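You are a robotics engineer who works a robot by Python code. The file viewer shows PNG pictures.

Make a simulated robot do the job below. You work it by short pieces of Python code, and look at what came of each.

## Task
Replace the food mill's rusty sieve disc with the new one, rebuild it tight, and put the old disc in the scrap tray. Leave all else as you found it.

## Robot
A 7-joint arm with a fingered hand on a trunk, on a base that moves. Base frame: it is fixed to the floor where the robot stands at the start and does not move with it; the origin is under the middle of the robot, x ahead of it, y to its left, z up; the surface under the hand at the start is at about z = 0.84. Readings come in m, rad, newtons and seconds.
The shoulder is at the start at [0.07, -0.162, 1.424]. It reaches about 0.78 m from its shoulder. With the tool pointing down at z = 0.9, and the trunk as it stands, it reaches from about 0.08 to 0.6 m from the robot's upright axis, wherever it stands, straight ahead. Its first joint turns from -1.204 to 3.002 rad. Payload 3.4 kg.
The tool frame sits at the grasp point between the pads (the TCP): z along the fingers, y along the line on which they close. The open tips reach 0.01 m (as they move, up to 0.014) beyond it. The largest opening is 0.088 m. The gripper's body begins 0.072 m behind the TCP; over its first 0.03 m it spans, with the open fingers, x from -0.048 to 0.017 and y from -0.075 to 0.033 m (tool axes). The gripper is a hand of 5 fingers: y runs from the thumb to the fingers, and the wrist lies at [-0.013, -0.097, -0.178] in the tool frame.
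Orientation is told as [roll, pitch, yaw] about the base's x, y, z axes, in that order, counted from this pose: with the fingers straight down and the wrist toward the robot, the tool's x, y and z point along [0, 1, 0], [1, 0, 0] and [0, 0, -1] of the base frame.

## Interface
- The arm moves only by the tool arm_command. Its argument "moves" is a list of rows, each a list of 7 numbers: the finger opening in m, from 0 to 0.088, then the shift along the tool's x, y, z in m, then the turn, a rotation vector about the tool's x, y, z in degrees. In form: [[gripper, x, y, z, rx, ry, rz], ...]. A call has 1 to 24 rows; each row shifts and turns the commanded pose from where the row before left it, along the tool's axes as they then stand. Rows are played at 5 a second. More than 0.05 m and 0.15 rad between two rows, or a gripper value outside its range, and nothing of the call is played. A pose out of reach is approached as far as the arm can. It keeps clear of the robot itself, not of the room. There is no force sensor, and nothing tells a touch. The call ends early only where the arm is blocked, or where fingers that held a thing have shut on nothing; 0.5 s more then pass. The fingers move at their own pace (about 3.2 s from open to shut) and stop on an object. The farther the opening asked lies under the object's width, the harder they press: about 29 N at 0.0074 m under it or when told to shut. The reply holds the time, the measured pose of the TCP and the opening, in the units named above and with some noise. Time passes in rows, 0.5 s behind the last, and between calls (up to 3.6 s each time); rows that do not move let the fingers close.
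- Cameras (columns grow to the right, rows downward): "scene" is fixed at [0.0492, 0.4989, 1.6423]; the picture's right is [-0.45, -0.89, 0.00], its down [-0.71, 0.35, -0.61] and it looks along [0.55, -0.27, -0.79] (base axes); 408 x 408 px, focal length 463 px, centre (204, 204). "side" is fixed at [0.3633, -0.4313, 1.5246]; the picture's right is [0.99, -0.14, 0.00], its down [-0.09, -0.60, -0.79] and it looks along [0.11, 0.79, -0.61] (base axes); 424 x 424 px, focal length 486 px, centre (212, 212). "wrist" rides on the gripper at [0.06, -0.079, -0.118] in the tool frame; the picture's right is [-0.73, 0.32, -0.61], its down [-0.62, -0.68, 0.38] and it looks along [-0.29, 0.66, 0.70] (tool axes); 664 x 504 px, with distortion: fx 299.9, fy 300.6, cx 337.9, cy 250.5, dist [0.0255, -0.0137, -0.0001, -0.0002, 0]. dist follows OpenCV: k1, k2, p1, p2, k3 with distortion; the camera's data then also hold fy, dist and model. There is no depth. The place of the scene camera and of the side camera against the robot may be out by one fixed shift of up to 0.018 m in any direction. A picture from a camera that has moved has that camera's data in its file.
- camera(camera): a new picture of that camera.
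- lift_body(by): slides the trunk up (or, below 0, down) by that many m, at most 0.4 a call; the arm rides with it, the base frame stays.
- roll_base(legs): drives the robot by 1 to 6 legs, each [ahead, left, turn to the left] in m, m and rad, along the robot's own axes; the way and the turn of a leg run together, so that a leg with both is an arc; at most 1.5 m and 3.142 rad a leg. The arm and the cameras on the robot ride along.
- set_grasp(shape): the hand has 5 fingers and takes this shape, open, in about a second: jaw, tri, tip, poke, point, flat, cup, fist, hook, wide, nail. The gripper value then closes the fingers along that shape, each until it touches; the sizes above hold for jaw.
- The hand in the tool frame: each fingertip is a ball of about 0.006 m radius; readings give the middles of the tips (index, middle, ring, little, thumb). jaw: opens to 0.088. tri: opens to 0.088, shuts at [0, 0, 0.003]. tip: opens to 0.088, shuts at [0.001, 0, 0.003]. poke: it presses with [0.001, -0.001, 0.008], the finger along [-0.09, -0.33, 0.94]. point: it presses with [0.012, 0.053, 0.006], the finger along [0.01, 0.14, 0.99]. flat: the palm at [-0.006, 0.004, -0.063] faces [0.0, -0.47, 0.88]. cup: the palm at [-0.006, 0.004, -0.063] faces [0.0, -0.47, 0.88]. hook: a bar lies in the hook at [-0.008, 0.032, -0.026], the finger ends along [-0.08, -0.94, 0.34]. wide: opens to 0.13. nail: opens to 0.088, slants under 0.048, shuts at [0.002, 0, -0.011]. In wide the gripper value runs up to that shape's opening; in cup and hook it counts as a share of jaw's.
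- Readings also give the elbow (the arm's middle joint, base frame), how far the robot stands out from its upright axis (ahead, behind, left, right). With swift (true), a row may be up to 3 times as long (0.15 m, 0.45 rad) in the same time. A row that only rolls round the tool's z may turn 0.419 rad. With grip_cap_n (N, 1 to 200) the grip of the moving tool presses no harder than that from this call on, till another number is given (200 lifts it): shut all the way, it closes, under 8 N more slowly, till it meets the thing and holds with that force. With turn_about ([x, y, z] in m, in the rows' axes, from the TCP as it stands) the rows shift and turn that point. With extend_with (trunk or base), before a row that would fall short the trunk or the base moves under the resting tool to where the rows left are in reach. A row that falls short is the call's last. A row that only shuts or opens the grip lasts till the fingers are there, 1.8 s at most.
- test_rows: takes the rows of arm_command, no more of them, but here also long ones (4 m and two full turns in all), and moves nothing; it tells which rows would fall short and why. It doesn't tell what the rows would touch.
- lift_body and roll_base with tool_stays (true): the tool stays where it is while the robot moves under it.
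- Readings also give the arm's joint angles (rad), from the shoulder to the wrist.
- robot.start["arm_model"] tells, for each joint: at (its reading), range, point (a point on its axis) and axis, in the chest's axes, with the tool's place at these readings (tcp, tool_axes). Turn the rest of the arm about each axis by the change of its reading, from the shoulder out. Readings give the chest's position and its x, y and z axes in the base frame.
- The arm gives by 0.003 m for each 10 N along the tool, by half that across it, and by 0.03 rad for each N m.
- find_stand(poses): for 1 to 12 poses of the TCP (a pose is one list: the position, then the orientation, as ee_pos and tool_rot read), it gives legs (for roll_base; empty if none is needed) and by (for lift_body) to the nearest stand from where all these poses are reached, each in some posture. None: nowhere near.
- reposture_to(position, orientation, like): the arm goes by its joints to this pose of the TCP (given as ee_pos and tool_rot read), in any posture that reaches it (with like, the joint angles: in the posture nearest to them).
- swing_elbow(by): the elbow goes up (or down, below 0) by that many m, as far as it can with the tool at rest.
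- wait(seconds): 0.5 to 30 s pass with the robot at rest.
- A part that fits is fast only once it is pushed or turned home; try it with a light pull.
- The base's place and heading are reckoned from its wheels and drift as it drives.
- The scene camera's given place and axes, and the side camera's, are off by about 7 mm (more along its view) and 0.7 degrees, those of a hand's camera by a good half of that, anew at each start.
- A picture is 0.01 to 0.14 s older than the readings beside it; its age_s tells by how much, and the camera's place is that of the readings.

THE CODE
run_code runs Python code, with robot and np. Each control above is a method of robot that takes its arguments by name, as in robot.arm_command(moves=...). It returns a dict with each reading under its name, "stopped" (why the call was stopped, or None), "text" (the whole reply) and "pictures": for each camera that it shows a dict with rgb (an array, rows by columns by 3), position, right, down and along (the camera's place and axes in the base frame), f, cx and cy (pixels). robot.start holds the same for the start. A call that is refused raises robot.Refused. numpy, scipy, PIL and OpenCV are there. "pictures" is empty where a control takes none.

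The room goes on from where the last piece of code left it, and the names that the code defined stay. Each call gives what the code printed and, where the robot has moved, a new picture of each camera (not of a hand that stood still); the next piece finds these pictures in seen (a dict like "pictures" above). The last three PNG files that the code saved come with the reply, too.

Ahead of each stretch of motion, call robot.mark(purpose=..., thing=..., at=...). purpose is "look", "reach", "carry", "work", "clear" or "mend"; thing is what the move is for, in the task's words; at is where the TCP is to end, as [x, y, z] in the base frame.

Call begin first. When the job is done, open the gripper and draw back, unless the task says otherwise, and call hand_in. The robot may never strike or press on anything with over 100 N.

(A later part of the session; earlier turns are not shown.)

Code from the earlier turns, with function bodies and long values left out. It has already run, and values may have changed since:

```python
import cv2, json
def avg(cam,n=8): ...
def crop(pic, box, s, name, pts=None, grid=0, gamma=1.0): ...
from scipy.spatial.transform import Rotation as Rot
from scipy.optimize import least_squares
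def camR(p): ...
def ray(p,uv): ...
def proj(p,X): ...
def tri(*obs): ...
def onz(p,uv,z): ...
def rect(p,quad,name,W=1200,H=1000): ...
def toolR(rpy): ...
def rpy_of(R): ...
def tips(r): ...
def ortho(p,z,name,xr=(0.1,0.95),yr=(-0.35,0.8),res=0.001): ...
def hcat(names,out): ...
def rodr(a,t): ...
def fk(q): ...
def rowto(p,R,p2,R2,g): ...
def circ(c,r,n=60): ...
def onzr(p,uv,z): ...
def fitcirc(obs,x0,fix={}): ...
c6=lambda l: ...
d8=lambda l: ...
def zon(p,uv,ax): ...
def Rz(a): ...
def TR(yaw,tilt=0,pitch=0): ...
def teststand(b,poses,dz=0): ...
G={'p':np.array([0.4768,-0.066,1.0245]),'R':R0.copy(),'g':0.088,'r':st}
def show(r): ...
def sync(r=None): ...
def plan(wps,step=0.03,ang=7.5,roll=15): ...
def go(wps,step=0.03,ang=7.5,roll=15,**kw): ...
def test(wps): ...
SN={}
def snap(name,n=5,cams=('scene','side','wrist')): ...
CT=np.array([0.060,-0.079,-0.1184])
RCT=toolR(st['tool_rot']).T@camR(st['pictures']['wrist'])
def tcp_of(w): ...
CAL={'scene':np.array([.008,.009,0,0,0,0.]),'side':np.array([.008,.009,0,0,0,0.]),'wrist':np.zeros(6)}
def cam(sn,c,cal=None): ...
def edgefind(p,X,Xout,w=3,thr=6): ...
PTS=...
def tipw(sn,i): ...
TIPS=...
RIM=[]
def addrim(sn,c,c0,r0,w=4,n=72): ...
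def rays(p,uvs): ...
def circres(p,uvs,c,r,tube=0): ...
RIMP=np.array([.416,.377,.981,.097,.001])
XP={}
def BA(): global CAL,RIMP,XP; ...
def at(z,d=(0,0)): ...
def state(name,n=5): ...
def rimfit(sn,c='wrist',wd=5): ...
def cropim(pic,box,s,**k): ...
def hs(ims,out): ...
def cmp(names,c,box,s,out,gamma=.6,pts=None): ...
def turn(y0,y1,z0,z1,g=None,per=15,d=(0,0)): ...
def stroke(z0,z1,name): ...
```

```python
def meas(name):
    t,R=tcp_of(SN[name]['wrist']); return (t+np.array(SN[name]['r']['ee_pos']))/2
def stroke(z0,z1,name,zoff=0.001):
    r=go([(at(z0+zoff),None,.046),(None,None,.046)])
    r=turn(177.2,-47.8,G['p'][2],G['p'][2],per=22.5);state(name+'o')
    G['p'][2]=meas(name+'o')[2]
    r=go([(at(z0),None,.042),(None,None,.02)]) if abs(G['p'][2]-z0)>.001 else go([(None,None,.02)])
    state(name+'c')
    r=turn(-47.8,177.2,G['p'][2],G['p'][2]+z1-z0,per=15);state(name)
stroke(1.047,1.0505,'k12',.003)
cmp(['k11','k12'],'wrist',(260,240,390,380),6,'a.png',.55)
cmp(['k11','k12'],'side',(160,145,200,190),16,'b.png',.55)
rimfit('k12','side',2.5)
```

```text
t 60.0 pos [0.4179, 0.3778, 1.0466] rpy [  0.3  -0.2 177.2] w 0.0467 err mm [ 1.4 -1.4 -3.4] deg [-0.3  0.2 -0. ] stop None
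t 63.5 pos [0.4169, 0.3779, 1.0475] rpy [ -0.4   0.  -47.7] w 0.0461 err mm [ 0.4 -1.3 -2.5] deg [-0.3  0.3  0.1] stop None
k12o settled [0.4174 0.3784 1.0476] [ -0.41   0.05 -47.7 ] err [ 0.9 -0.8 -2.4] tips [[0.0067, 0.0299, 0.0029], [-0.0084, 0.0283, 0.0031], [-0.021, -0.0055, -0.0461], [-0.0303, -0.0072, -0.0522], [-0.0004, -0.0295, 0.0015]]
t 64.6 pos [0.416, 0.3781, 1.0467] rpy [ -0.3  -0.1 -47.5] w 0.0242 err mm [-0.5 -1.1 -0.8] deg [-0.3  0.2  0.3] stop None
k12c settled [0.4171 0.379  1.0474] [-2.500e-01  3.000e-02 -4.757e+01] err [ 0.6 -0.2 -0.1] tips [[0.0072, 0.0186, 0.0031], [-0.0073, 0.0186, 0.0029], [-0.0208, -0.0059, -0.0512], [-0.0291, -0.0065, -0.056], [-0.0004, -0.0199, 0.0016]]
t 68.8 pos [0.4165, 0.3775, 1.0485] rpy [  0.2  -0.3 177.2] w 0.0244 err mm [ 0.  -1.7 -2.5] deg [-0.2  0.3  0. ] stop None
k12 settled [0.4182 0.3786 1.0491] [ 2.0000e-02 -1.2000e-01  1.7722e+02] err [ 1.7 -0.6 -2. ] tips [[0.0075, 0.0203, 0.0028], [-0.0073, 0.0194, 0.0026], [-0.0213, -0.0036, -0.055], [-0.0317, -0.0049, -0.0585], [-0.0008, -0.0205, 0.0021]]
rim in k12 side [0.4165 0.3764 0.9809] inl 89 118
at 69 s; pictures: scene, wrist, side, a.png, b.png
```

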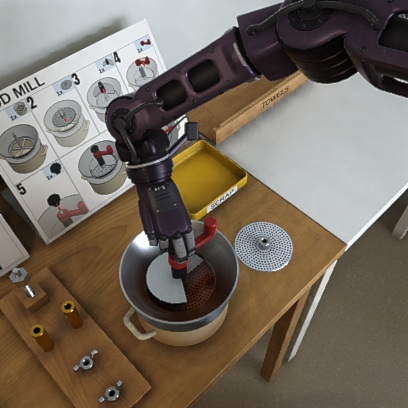

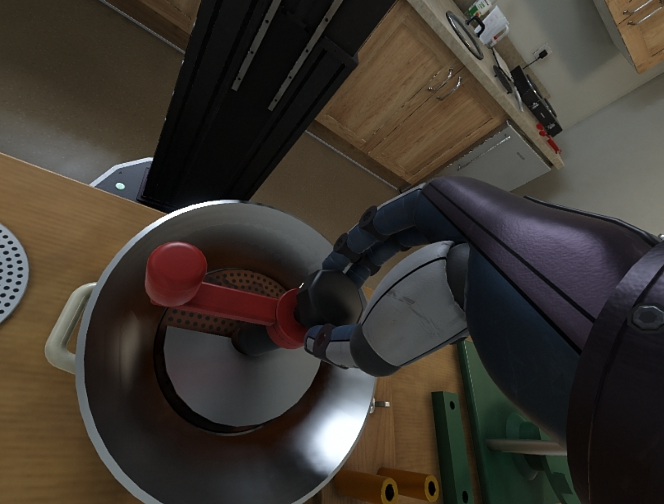

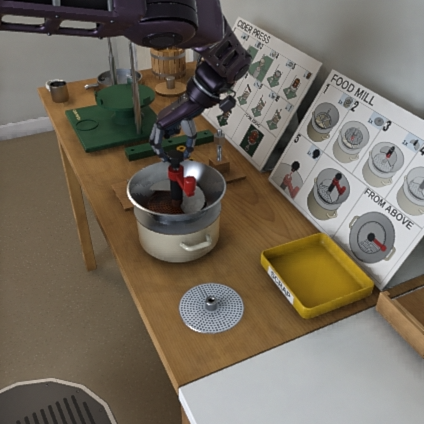

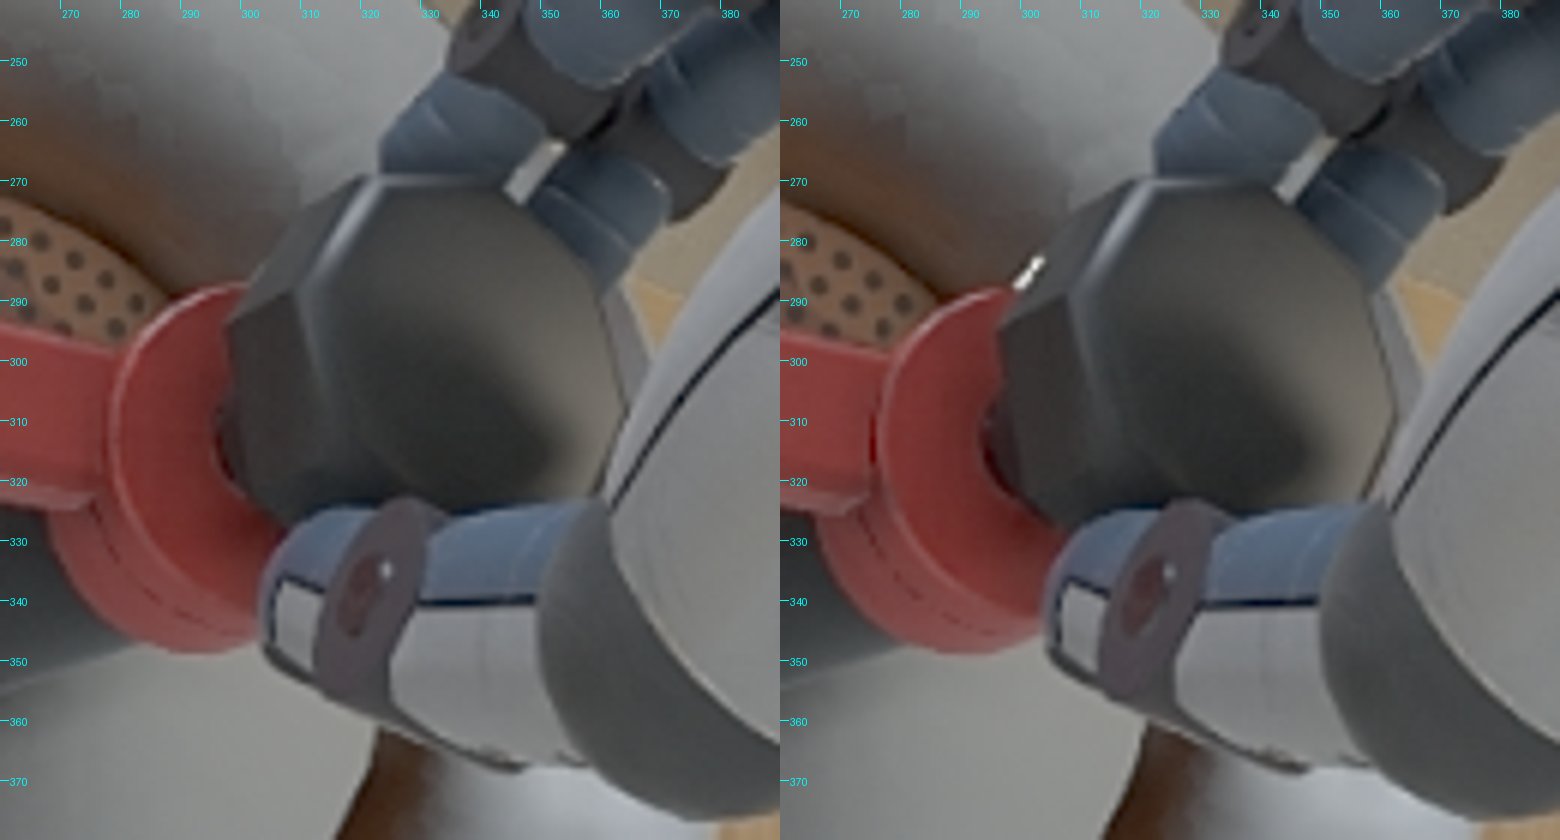

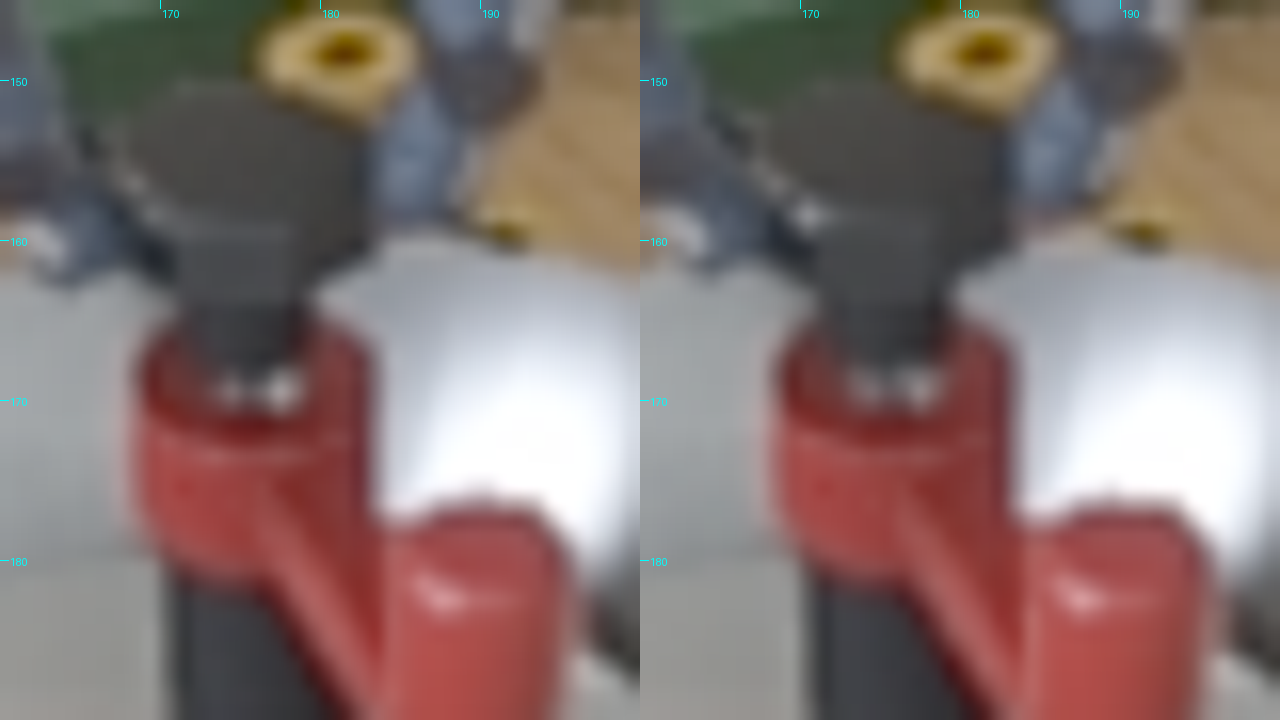

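```python
stroke(1.0478,1.0518,'k13',.0005)
cmp(['k12','k13'],'wrist',(260,240,390,380),6,'a.png',.55)
cmp(['k12','k13'],'side',(160,145,200,190),16,'b.png',.55)
rimfit('k13','side',2.5)
```

```text
t 70.6 pos [0.4183, 0.3791, 1.0483] rpy [  0.3  -0.3 177.2] w 0.0465 err mm [ 1.8 -0.1  0. ] deg [-0.3  0.3  0. ] stop None
t 75.0 pos [0.4168, 0.3791, 1.0468] rpy [ -0.3  -0.2 -47.6] w 0.0465 err mm [ 0.3 -0.1 -1.5] deg [-0.4  0.1  0.2] stop None
k13o settled [0.4179 0.3779 1.0478] [ -0.45  -0.11 -47.71] err [ 1.4 -1.3 -0.5] tips [[0.0083, 0.0287, 0.0044], [-0.007, 0.0289, 0.0034], [-0.0205, -0.0058, -0.0461], [-0.0303, -0.0071, -0.0521], [-0.0001, -0.0303, 0.0032]]
t 77.0 pos [0.4169, 0.3788, 1.0469] rpy [ -0.3  -0.2 -47.6] w 0.0249 err mm [ 0.4 -0.4 -0.4] deg [-0.4  0.1  0.2] stop None
k13c settled [0.4182 0.3776 1.048 ] [ -0.44  -0.08 -47.72] err [ 1.7 -1.6  0.7] tips [[0.008, 0.0192, 0.0036], [-0.0063, 0.0194, 0.0039], [-0.0213, -0.0053, -0.0537], [-0.0308, -0.0048, -0.0588], [-0.0002, -0.0214, 0.0034]]
t 81.1 pos [0.417, 0.378, 1.0518] rpy [-1.000e-01 -3.000e-01  1.772e+02] w 0.025 err mm [ 0.5 -1.2  0.5] deg [ 0.1  0.3 -0. ] stop None
k13 settled [0.4169 0.3787 1.0531] [-1.4000e-01 -1.7000e-01  1.7712e+02] err [ 0.4 -0.5  1.8] tips [[0.0068, 0.0191, 0.0042], [-0.0083, 0.0194, 0.0038], [-0.0202, -0.0039, -0.0551], [-0.0308, -0.0048, -0.0588], [-0.0002, -0.0214, 0.0034]]
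rim in k13 side [0.4165 0.3766 0.9807] inl 92 119
at 81 s; pictures: scene, wrist, side, a.png, b.png
```

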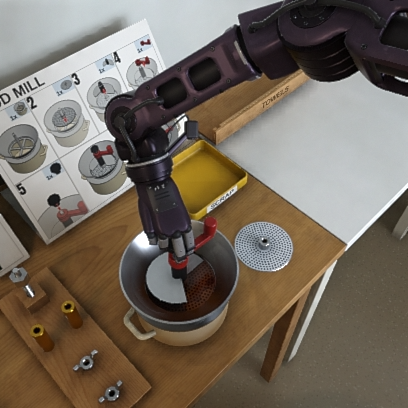

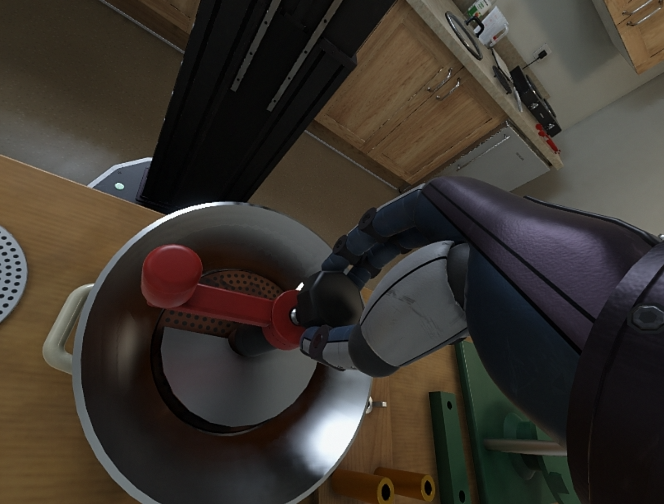

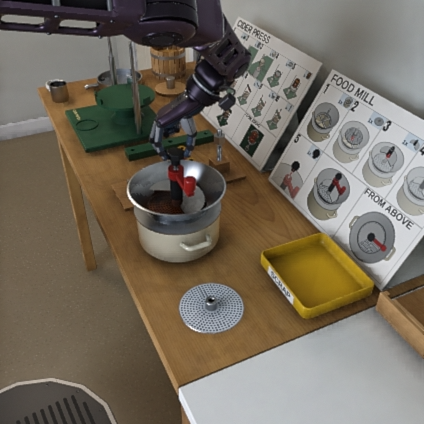

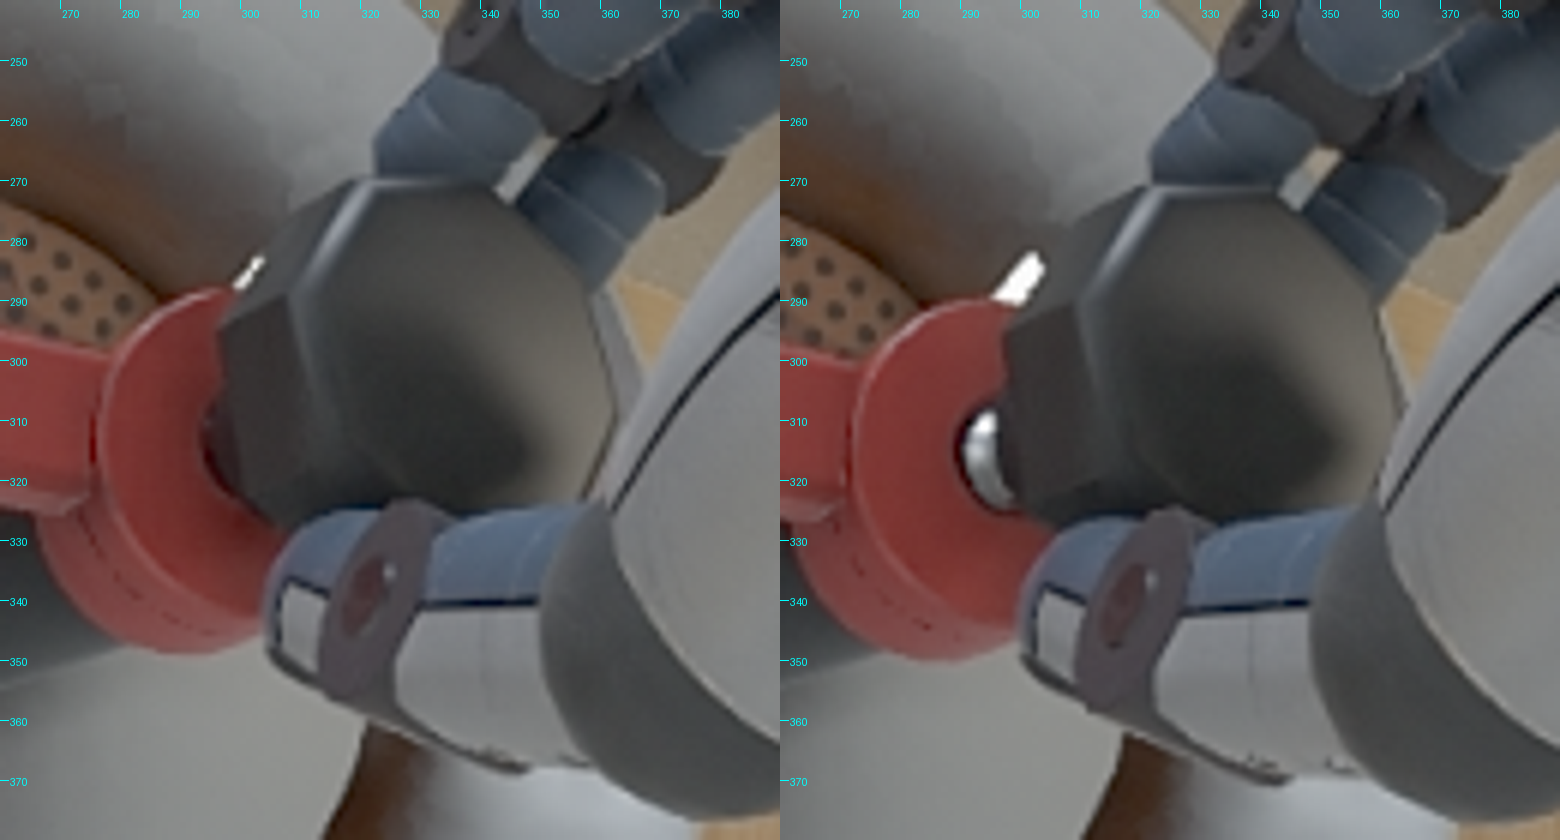

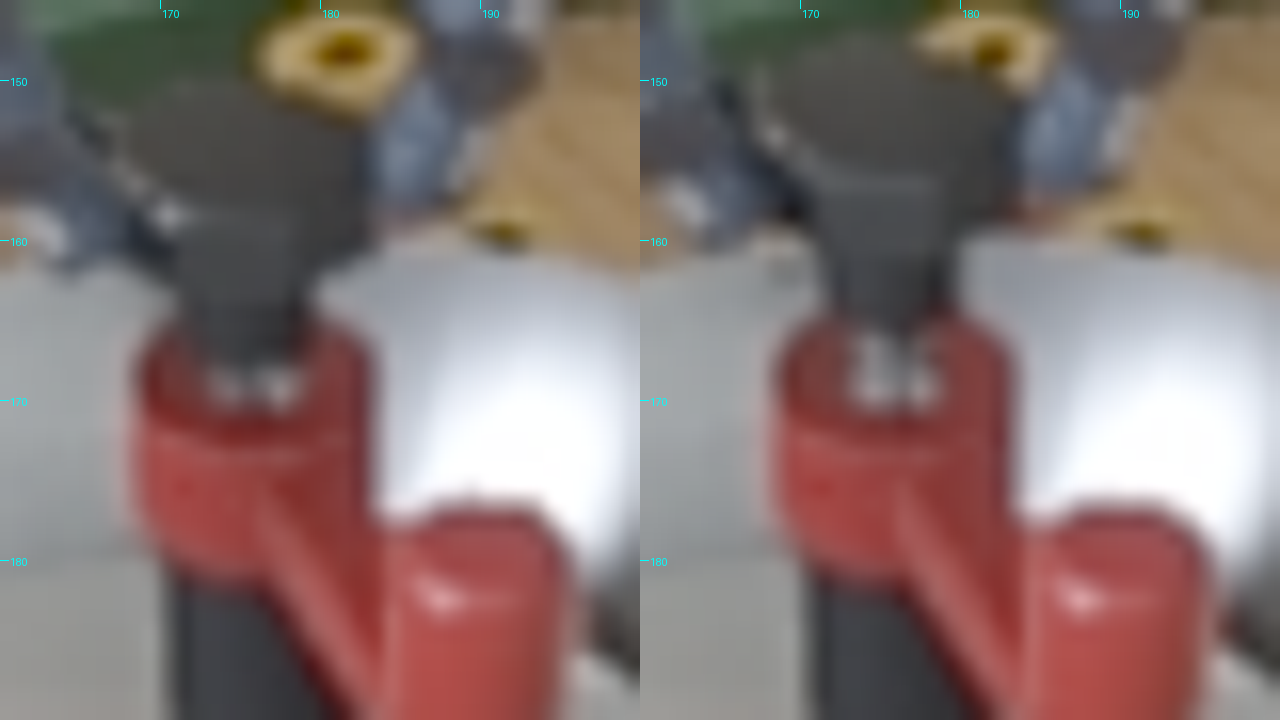

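```python
NU={}
def tcp_sn(sn,nu=None):
    t,R=tcp_of(SN[sn]['wrist']); n=(NU if nu is None else nu).get(sn)
    if n is not None: t=t+n[:3];R=Rot.from_rotvec(n[3:]).as_matrix()@R
    return t,R
def cam(sn,c,cal=None,nu=None):
    cal=cal or CAL; p=dict(SN[sn][c]); x=cal[c]
    if c=='wrist':
        t,R=tcp_sn(sn,nu); p['position']=t+R@(CT+x[:3]); Rc=R@Rot.from_rotvec(x[3:]).as_matrix()@RCT
    else:
        b=SN['start'][c]; p['position']=b['position']+x[:3]; Rc=Rot.from_rotvec(x[3:]).as_matrix()@camR(b)
    p['right'],p['down'],p['along']=Rc.T; return p
def tipw(sn,i,nu=None):
    t,R=tcp_sn(sn,nu); return t+R@np.array(SN[sn]['r']['fingertips'][i])
def BA(verb=True):
    global CAL,RIMP,XP,NU
    names=list(PTS); X0=[tri(*[(cam(s,c),u) for s,c,u in PTS[n]])[0] for n in names]
    sns=sorted({s for n in names for s,c,u in PTS[n] if c=='wrist'}|{t[0] for t in TIPS}|{s for s,c,e in RIM if c=='wrist'})
    k=26+3*len(names)
    x0=np.r_[CAL['scene'],CAL['side'],CAL['wrist'],.008,.009,0,RIMP,np.ravel(X0),np.ravel([NU.get(s,np.zeros(6)) for s in sns])]
    def f(x,v=False):
        cal={'scene':x[:6],'side':x[6:12],'wrist':x[12:18]}; sh=x[18:21]; rp=x[21:26]; X=x[26:k].reshape(-1,3); C={}
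        N=x[k:].reshape(-1,6); nu=dict(zip(sns,N))
        def cc(s,c):
            if (s,c) not in C: C[s,c]=cam(s,c,cal,nu)
            return C[s,c]
        res=[(x[:3]-sh)/.005,(x[6:9]-sh)/.005,sh/.012,x[3:6]/.009,x[9:12]/.009,x[12:15]/.003,x[15:18]/.005,[(rp[4]-.001)/.0007],N[:,:3].ravel()/.0008,N[:,3:].ravel()/.002]
        for n,Xi in zip(names,X):
            e=[proj(cc(s,c),Xi)[0]-u for s,c,u in PTS[n]]; res+= [q/(.6 if o[1]=='wrist' else .35) for q,o in zip(e,PTS[n])]
            if n in('knob','post'): res.append((Xi[:2]-rp[:2])/.0003)
            if v: print(n,Xi.round(4),np.abs(e).max().round(1))
        for s,c,i,u,sg in TIPS:
            e=proj(cc(s,c),tipw(s,i,nu))[0]-u; res.append(e/sg)
            if v: print('tip',s,c,i,e.round(1),end='; ')
        for s,c,e in RIM:
            q=circres(cc(s,c),e,rp[:3],rp[3],rp[4]); res.append(np.sign(q)*np.sqrt(np.log1p((q/.4)**2))*.6)
            if v: print('rim',s,c,len(q),np.median(np.abs(q)).round(2),end='; ')
        return np.concatenate(res)
    s=least_squares(f,x0,x_scale=0.001,max_nfev=25); x=s.x; f(x,verb)
    CAL={'scene':x[:6],'side':x[6:12],'wrist':x[12:18]}; RIMP=x[21:26]; XP=dict(zip(names,x[26:k].reshape(-1,3))); NU.update(dict(zip(sns,x[k:].reshape(-1,6))))
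    sd=np.sqrt(np.diag(np.linalg.pinv(s.jac.T@s.jac)))
    print('\n',{k:v.round(4) for k,v in CAL.items()},'rim',RIMP.round(4).tolist(),'sd',sd[21:29].round(4),'sdw',sd[12:18].round(4))
for n in ('k2','k3','k4','k5','k7','k12o','k13'): addrim(n,'wrist',RIMP[:3],RIMP[3]+.001,n=90)
TIPS+=[('k0','wrist',0,(339.8,253.4),.8),('k0','wrist',1,(357.8,268.2),.8)]
BA()
print({k:(v[:3]*1000).round(1).tolist() for k,v in NU.items()})
cal0=dict(CAL)
print('corner',tri((cam('start','scene'),(347,246)),(cam('start','side'),(179,389))))
def fitc(views,c0,r0,w=2.5,fixr=False):
    E=[(p,edgefind(p,circ(c0,r0,90),circ(c0,r0+.01,90),w)) for p in views]
    f=lambda x:np.concatenate([circres(p,e,x[:3],x[3]) for p,e in E]+[[(x[3]-r0)*(1e5 if fixr else 0)]])
    s=least_squares(f,np.r_[c0,r0],loss='cauchy',f_scale=1,x_scale=.001);s=least_squares(f,s.x,loss='cauchy',f_scale=.3,x_scale=.001)
    print('circle',s.x.round(4),(np.abs(s.fun)<.5).sum(),len(s.fun)); return s.x
ND=fitc([cam('start','scene'),cam('above','side'),cam('above','wrist')],np.r_[XP['hole'][:2],.843],.06)
test([(at(1.085),None),((.42,.24,1.06),TR(132.2)),((.425,.075,.91),TR(87.2)),((.425,.075,.864),None)])
```

```text
knob [0.4171 0.3783 1.0464] 0.5
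hole [0.4597 0.1768 0.8617] 0.3
sl1 [0.4635 0.5657 0.9215] 0.3
sl2 [0.445  0.6224 0.9219] 0.0
card1 [0.6444 0.6082 0.8473] 0.2
card2 [0.6558 0.57   0.8475] 0.1
board [0.6015 0.584  0.8531] 0.4
green [0.6316 0.6601 0.8592] 0.1
tip above side 4 [0.6 0.4]; tip above side 1 [-0.4 -0.1]; tip above side 3 [ 0.4 -1.1]; tip above wrist 0 [0.5 0. ]; tip above wrist 1 [-0.9  0.2]; tip start wrist 0 [0.3 0.3]; tip start wrist 1 [ 0.4 -0.4]; tip start wrist 2 [-0.8  0.1]; tip k0 wrist 0 [ 0.1 -0.4]; tip k0 wrist 1 [-0.1 -0.6]; rim start scene 72 0.11; rim above side 70 0.18; rim above wrist 68 0.12; rim k0 wrist 47 0.13; rim k2 wrist 69 0.13; rim k3 wrist 68 0.14; rim k4 wrist 66 0.3; rim k5 wrist 64 0.09; rim k7 wrist 69 0.34; rim k12o wrist 66 0.11; rim k13 wrist 71 0.46; 
 {'scene': array([ 0.0093,  0.0105, -0.0004,  0.0026, -0.0006,  0.003 ]), 'side': array([ 0.0157,  0.0133, -0.0021, -0.0004, -0.0024,  0.0075]), 'wrist': array([-0.0007, -0.0017,  0.0023,  0.0007, -0.0006,  0.0054])} rim [0.4172, 0.3782, 0.9789, 0.0972, 0.0007] sd [0.0003 0.0003 0.0008 0.0009 0.0006 0.0003 0.0004 0.0006] sdw [0.0006 0.0007 0.0006 0.0018 0.0018 0.0033]
{'above': [0.7, -0.6, 0.3], 'k0': [-0.2, 0.8, -0.2], 'k12o': [0.1, -0.5, 0.5], 'k13': [0.9, 0.2, 0.0], 'k2': [-0.6, -0.5, -0.5], 'k3': [-0.7, 0.5, 0.0], 'k4': [0.6, -0.2, 0.1], 'k5': [-0.7, -0.3, -0.1], 'k7': [-0.2, 0.5, -0.0], 'start': [0.0, -0.0, 0.0]}
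corner (array([0.387 , 0.0215, 0.8365]), [0.0006, 0.0006])
circle [0.4596 0.1769 0.8439 0.0595] 191 247
every row is in reach
at 81 s; pictures: scene, wrist, side
```

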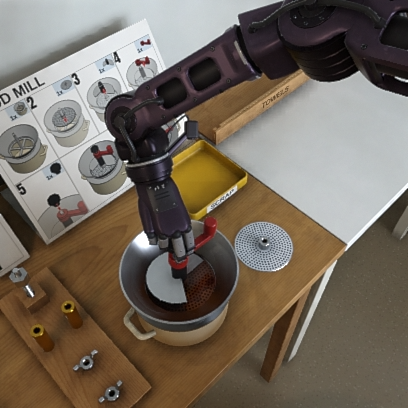

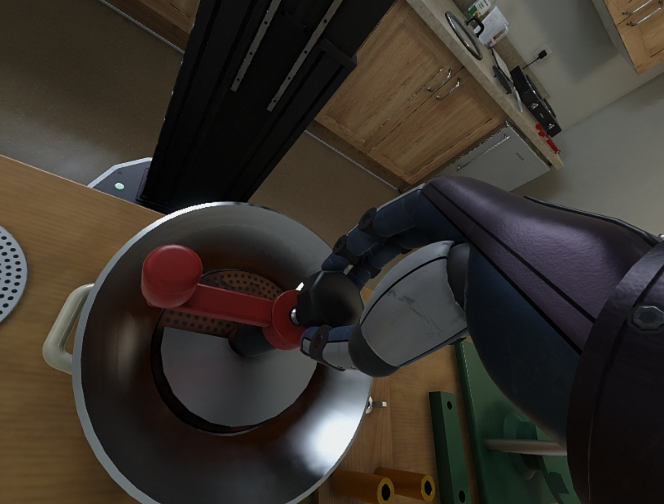

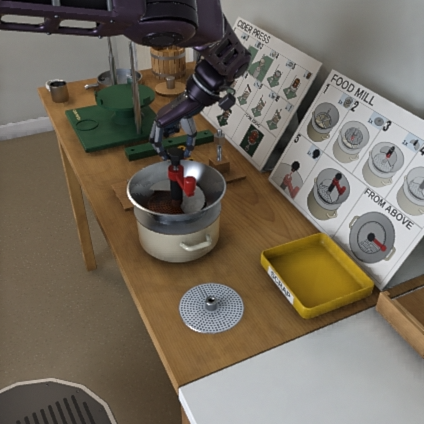

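```python
KP=np.array([.425,.075])
robot.mark(purpose='carry',thing="food mill's knob",at=[*KP,.865])
r=go([(at(1.065),None,None,.007),(at(1.09),None)]);state('kup')
AXM=np.array([.4172,.3782]); G['p']=G['p']+[.0006,-.0007,0]
r=go([((.42,.22,1.08),TR(117.2)),((.425,.10,.97),TR(67.2)),((*KP,.90),TR(42.2)),((*KP,.874),None,None,.013)],ang=8.4);state('kp0');print(r['text'])
cmp(['kup'],'wrist',(200,250,380,400),7,'a.png',.55)
hs([cropim(SN['kup']['side'],(155,125,205,190),12,grid=10,gamma=.6),cropim(SN['kp0']['side'],(155,145,205,210),12,grid=10,gamma=.6),cropim(SN['kp0']['scene'],(160,210,220,275),12,grid=10,gamma=.6)],'b.png')
def around(sn,c,X,h,s,pts=None,gamma=.6):
    p=cam(sn,c); u=proj(p,X)[0].astype(int); return cropim(p,(u[0]-h,u[1]-h,u[0]+h,u[1]+h),s,grid=10,gamma=gamma,pts=None if pts is None else proj(p,pts))
hs([around('kp0',c,[*KP,.86],30,12,circ([*KP,.841],.008,12)) for c in ('side','scene')],'c.png')
```

```text
t 82.2 pos [0.4168, 0.3775, 1.091] rpy [  0.2  -0.3 177.4] w 0.0244 err mm [ 0.3 -1.7  1. ] deg [-0.2  0.3  0.2] stop None
kup settled [0.4183 0.3786 1.0916] [ 1.5000e-01 -3.0000e-02  1.7729e+02] err [ 1.8 -0.6  1.6] tips [[0.0081, 0.018, 0.0041], [-0.0069, 0.0192, 0.0036], [-0.0202, -0.0039, -0.0551], [-0.0308, -0.0048, -0.0588], [-0.0002, -0.0214, 0.0034]]
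t 87.1 pos [0.4263, 0.0717, 0.8767] rpy [ 0.1  0.1 42.6] w 0.0242 err mm [ 1.3 -3.3  2.7] deg [0.  0.1 0.4] stop None
kp0 settled [0.4266 0.072  0.8774] [ 0.06  0.23 42.48] err [ 1.6 -3.   3.4] tips [[0.0077, 0.0174, 0.0029], [-0.0069, 0.0192, 0.0036], [-0.0202, -0.0039, -0.0551], [-0.0308, -0.0048, -0.0588], [-0.0002, -0.0214, 0.0034]]
time: 87.1
ee_pos: [0.4263, 0.0717, 0.8767]
tool_rot: [0.001, 0.001, 0.744]
width: 0.0242
shape: tri
fingertips: [[0.0077, 0.0174, 0.0029], [-0.0069, 0.0192, 0.0036], [-0.0202, -0.0039, -0.0551], [-0.0308, -0.0048, -0.0588], [-0.0002, -0.0214, 0.0034]]
joint angles: [0.611, 1.108, -1.765, 1.457, -0.885, -0.253, 2.225]
elbow: [0.2949, -0.0963, 1.2888]
joints allow a turn about the tool's z of: [2.443, 0.0]
trunk travel left (down, up): [-0.911, 0.029]
robot x, y, heading: [-0.0241, 0.2243, 0.416]
stands out: [0.401, 0.261, 0.261, 0.491]
chest position: [-0.0248, 0.2257, 1.4253]
chest axes: [[0.9141, 0.4056, -0.0001], [-0.4056, 0.9141, 0.0022], [0.001, -0.002, 1.0]]
at 87 s; pictures: scene, wrist, side, a.png, b.png, c.png
```

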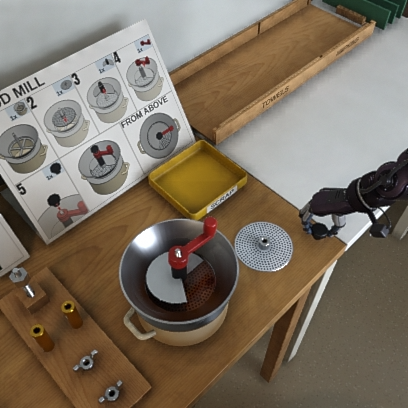

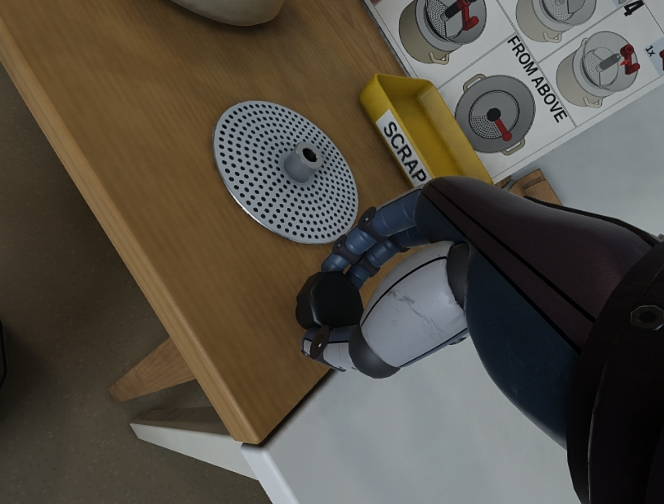

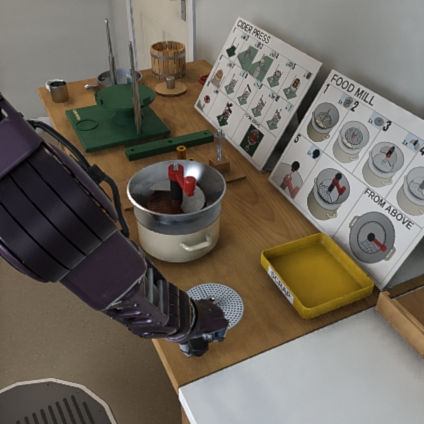

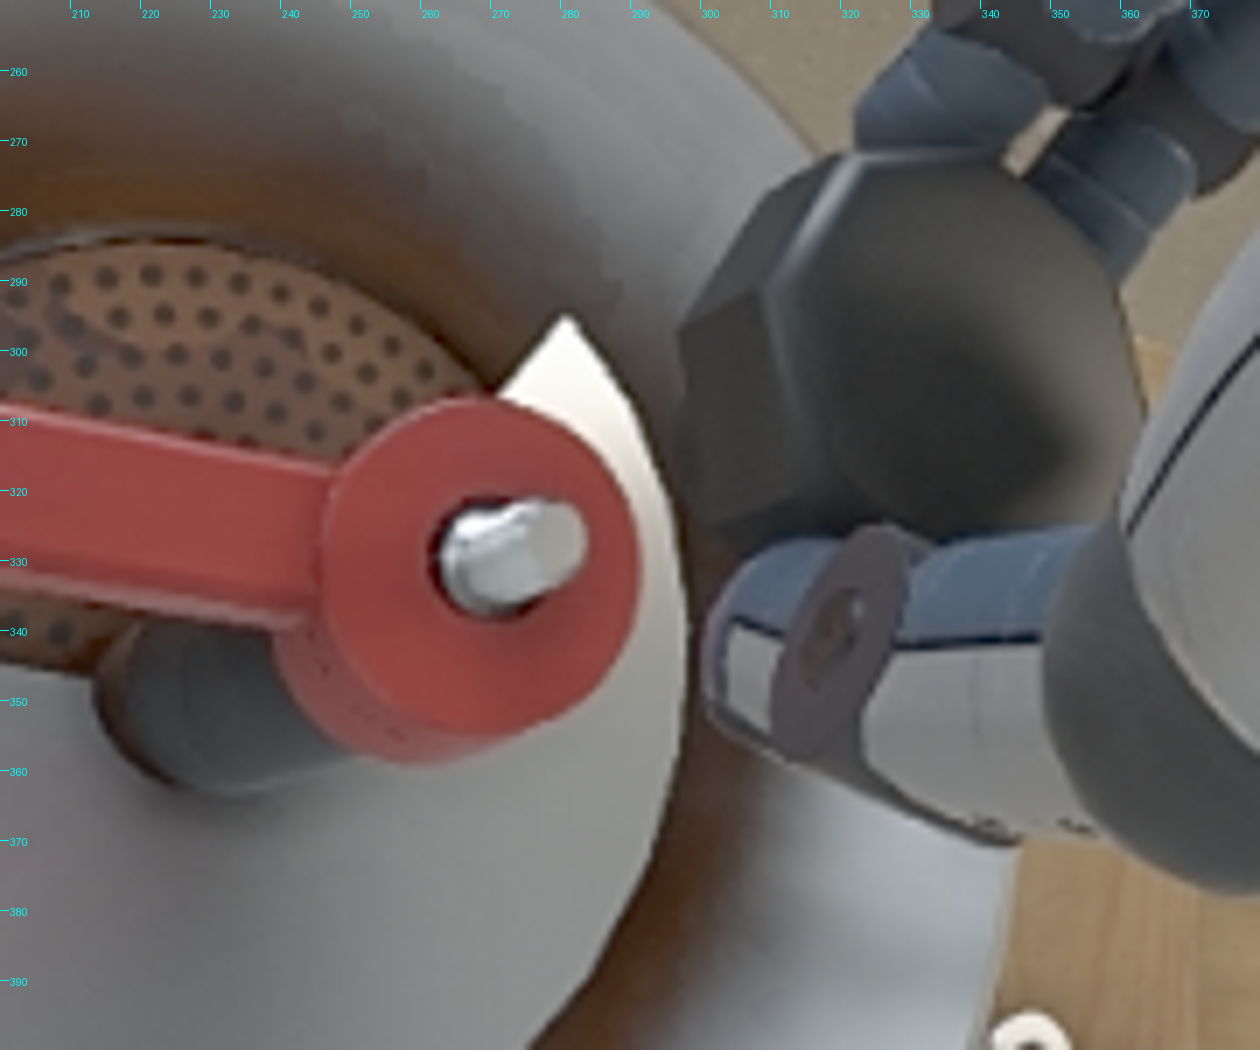

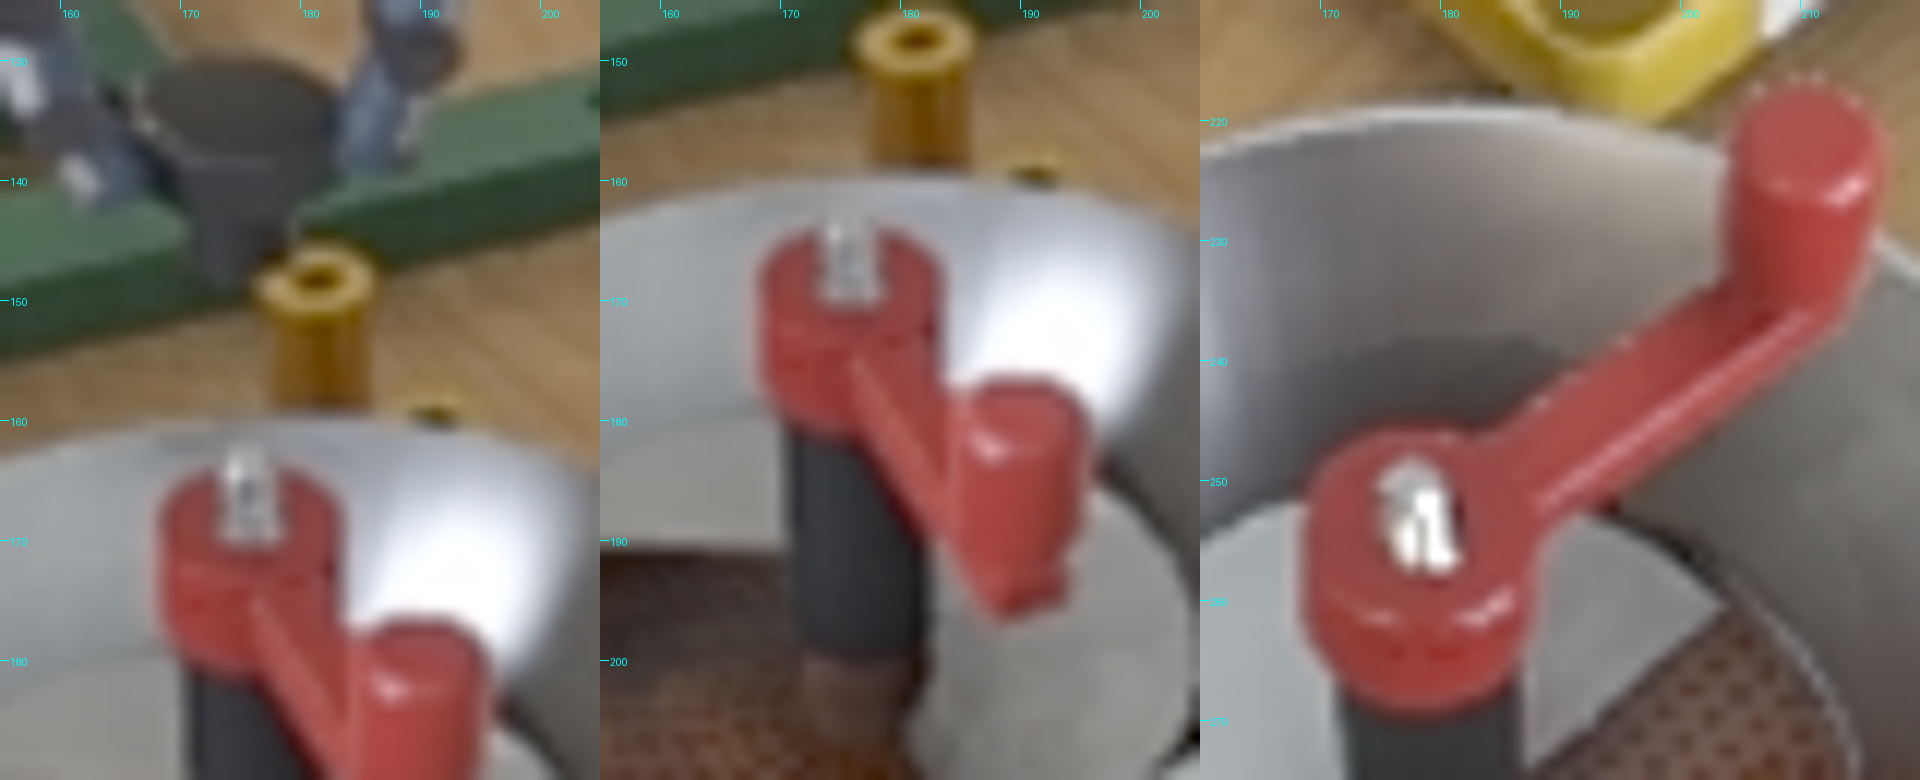

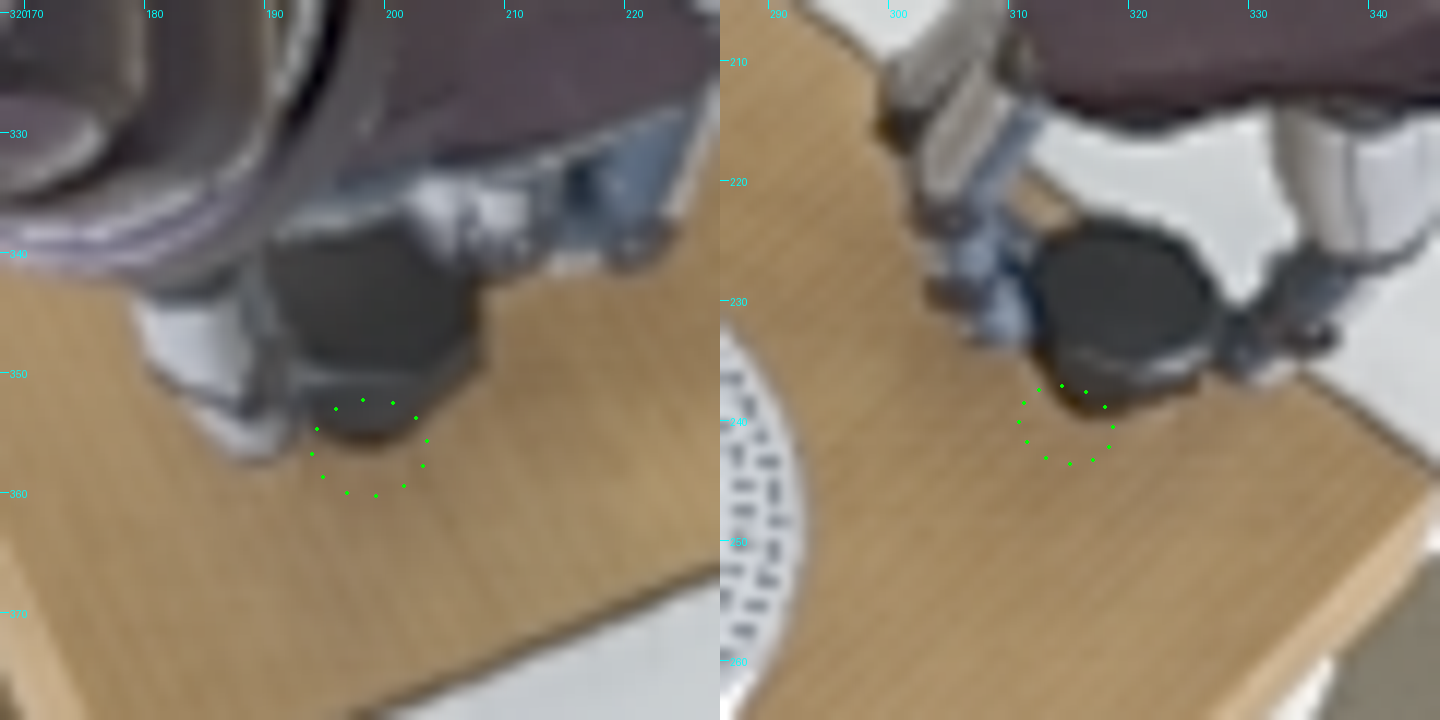

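```python
G['p']=meas('kp0')
r=go([(G['p']+[0,0,-.009],None,None,.005),(G['p']+[0,0,-.0135],None,None,.0025)]);state('kp1')
hs([around('kp1',c,[*KP,.86],30,10,circ([*G['p'][:2],.841],.008,12)) for c in ('side','scene')],'c.png')
cmp(['kp0','kp1'],'wrist',(260,240,390,380),6,'a.png',.55)
```

```text
t 88.2 pos [0.4258, 0.0741, 0.8632] rpy [ 0.1  0.1 42.5] w 0.0243 err mm [-0.6  2.3 -0.4] deg [0.  0.1 0.3] stop None
kp1 settled [0.427  0.0729 0.8638] [ 0.09  0.11 42.49] err [0.6 1.1 0.2] tips [[0.0077, 0.0174, 0.0029], [-0.0069, 0.0192, 0.0036], [-0.0202, -0.0039, -0.0551], [-0.0308, -0.0048, -0.0588], [-0.0002, -0.0214, 0.0034]]
at 88 s; pictures: scene, wrist, side, c.png, a.png
```

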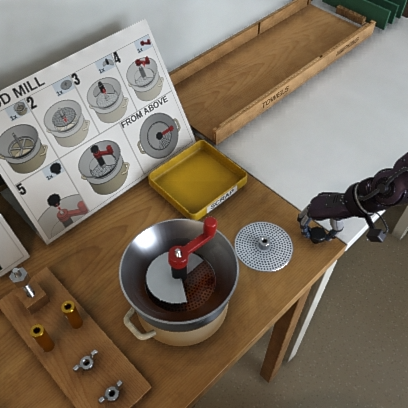

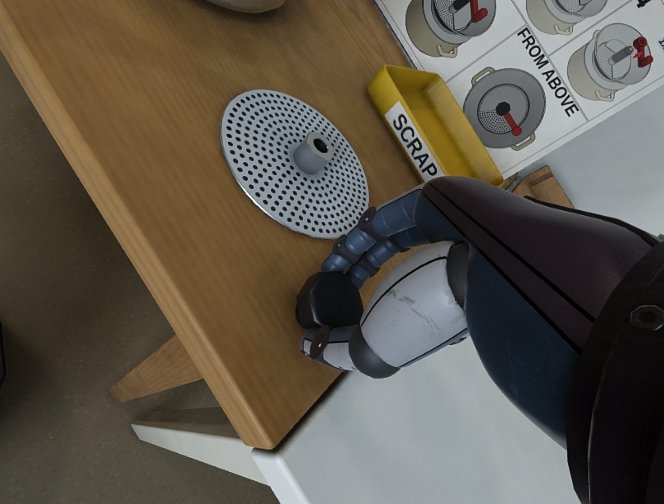

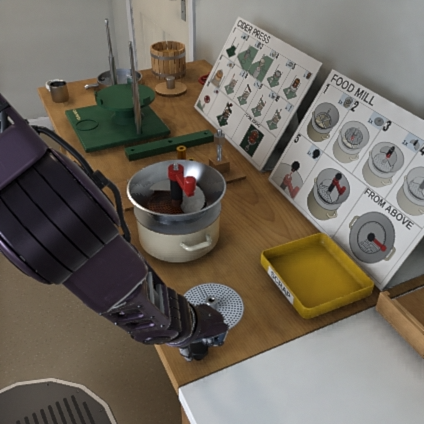

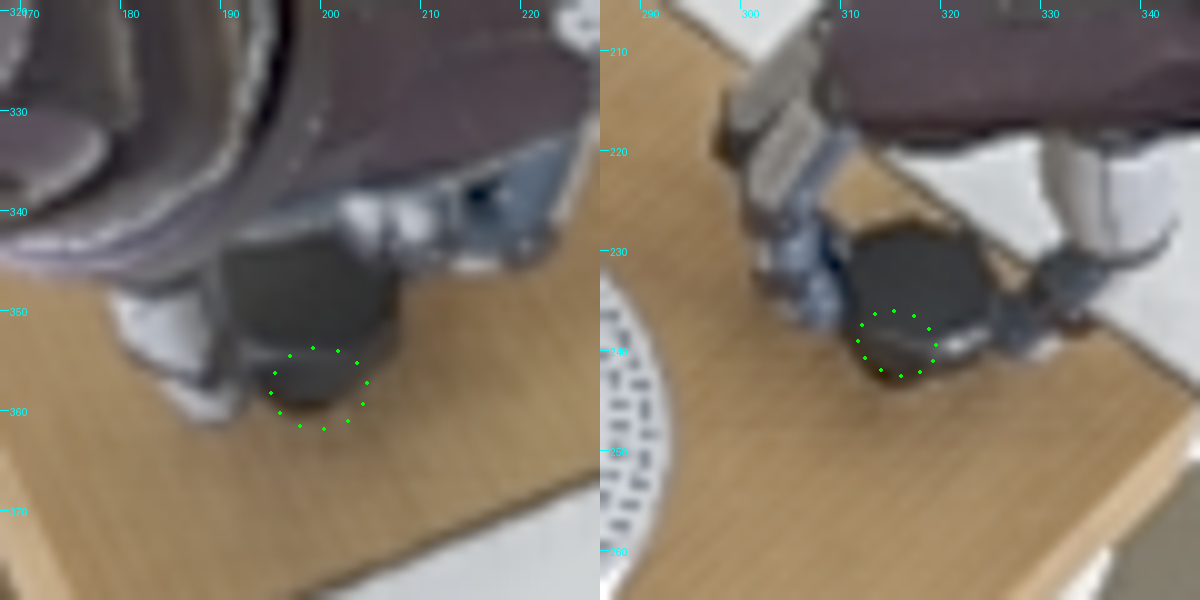

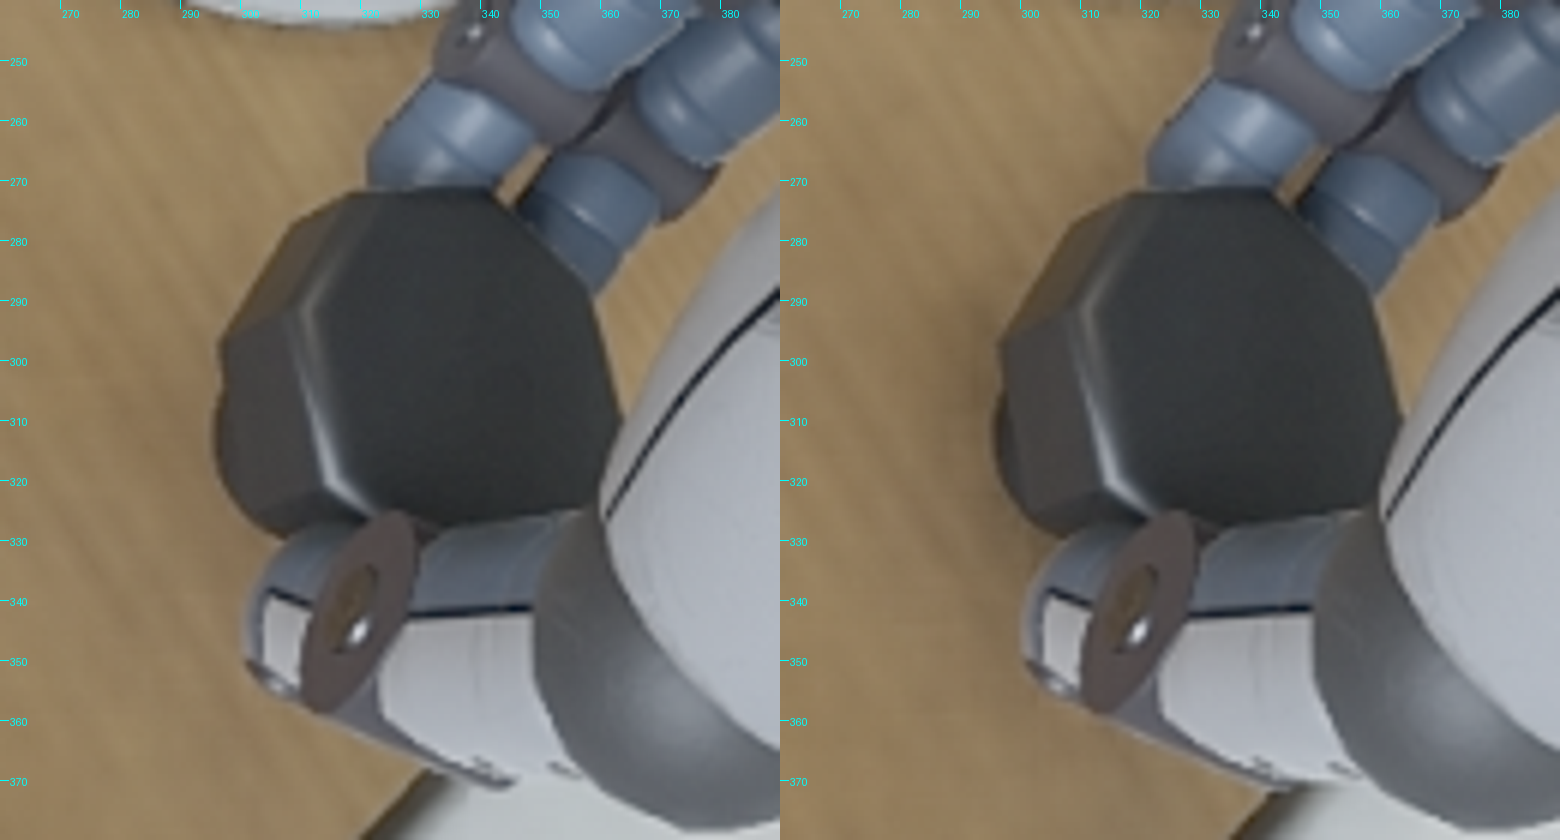

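```python
for n in ('kp0','kp1'): fitc([cam(n,'wrist')],ND[:3],ND[3],4,True)
r=go([(G['p']+[0,0,-.0025],None,None,.0013)]);state('kp2')
for n in ('kp2',): fitc([cam(n,'wrist')],ND[:3],ND[3],4,True)
def shift(a,b,c,box):
    A=np.float32(SN[a][c]['rgb']).mean(2);B=np.float32(SN[b][c]['rgb']).mean(2)
    T=A[box[1]:box[3],box[0]:box[2]]; M=np.float32([[1,0,box[0]],[0,1,box[1]]])
    _,M=cv2.findTransformECC(T,B,M,cv2.MOTION_TRANSLATION,(3,200,1e-6),None,3); return (M[:,2]-box[:2]).round(2)
print('disc shift px',shift('kp1','kp2','wrist',(285,120,345,185)),'knob',shift('kp1','kp2','wrist',(292,275,345,322)))
```

```text
circle [0.4605 0.1751 0.844  0.0595] 66 91
circle [0.4604 0.1745 0.8436 0.0595] 60 85
t 88.9 pos [0.4258, 0.0735, 0.8629] rpy [ 0.1  0.  42.6] w 0.0243 err mm [-0.6  1.7  1.8] deg [0.  0.  0.4] stop None
kp2 settled [0.427  0.0736 0.8631] [ 0.07  0.22 42.48] err [0.5 1.8 2.1] tips [[0.0077, 0.0174, 0.0029], [-0.0069, 0.0192, 0.0036], [-0.0202, -0.0039, -0.0551], [-0.0308, -0.0048, -0.0588], [-0.0002, -0.0214, 0.0034]]
circle [0.4608 0.1753 0.8435 0.0595] 70 91
disc shift px [ 0.94 -0.85] knob [ 0.61 -0.48]
at 89 s; pictures: scene, wrist, side
```

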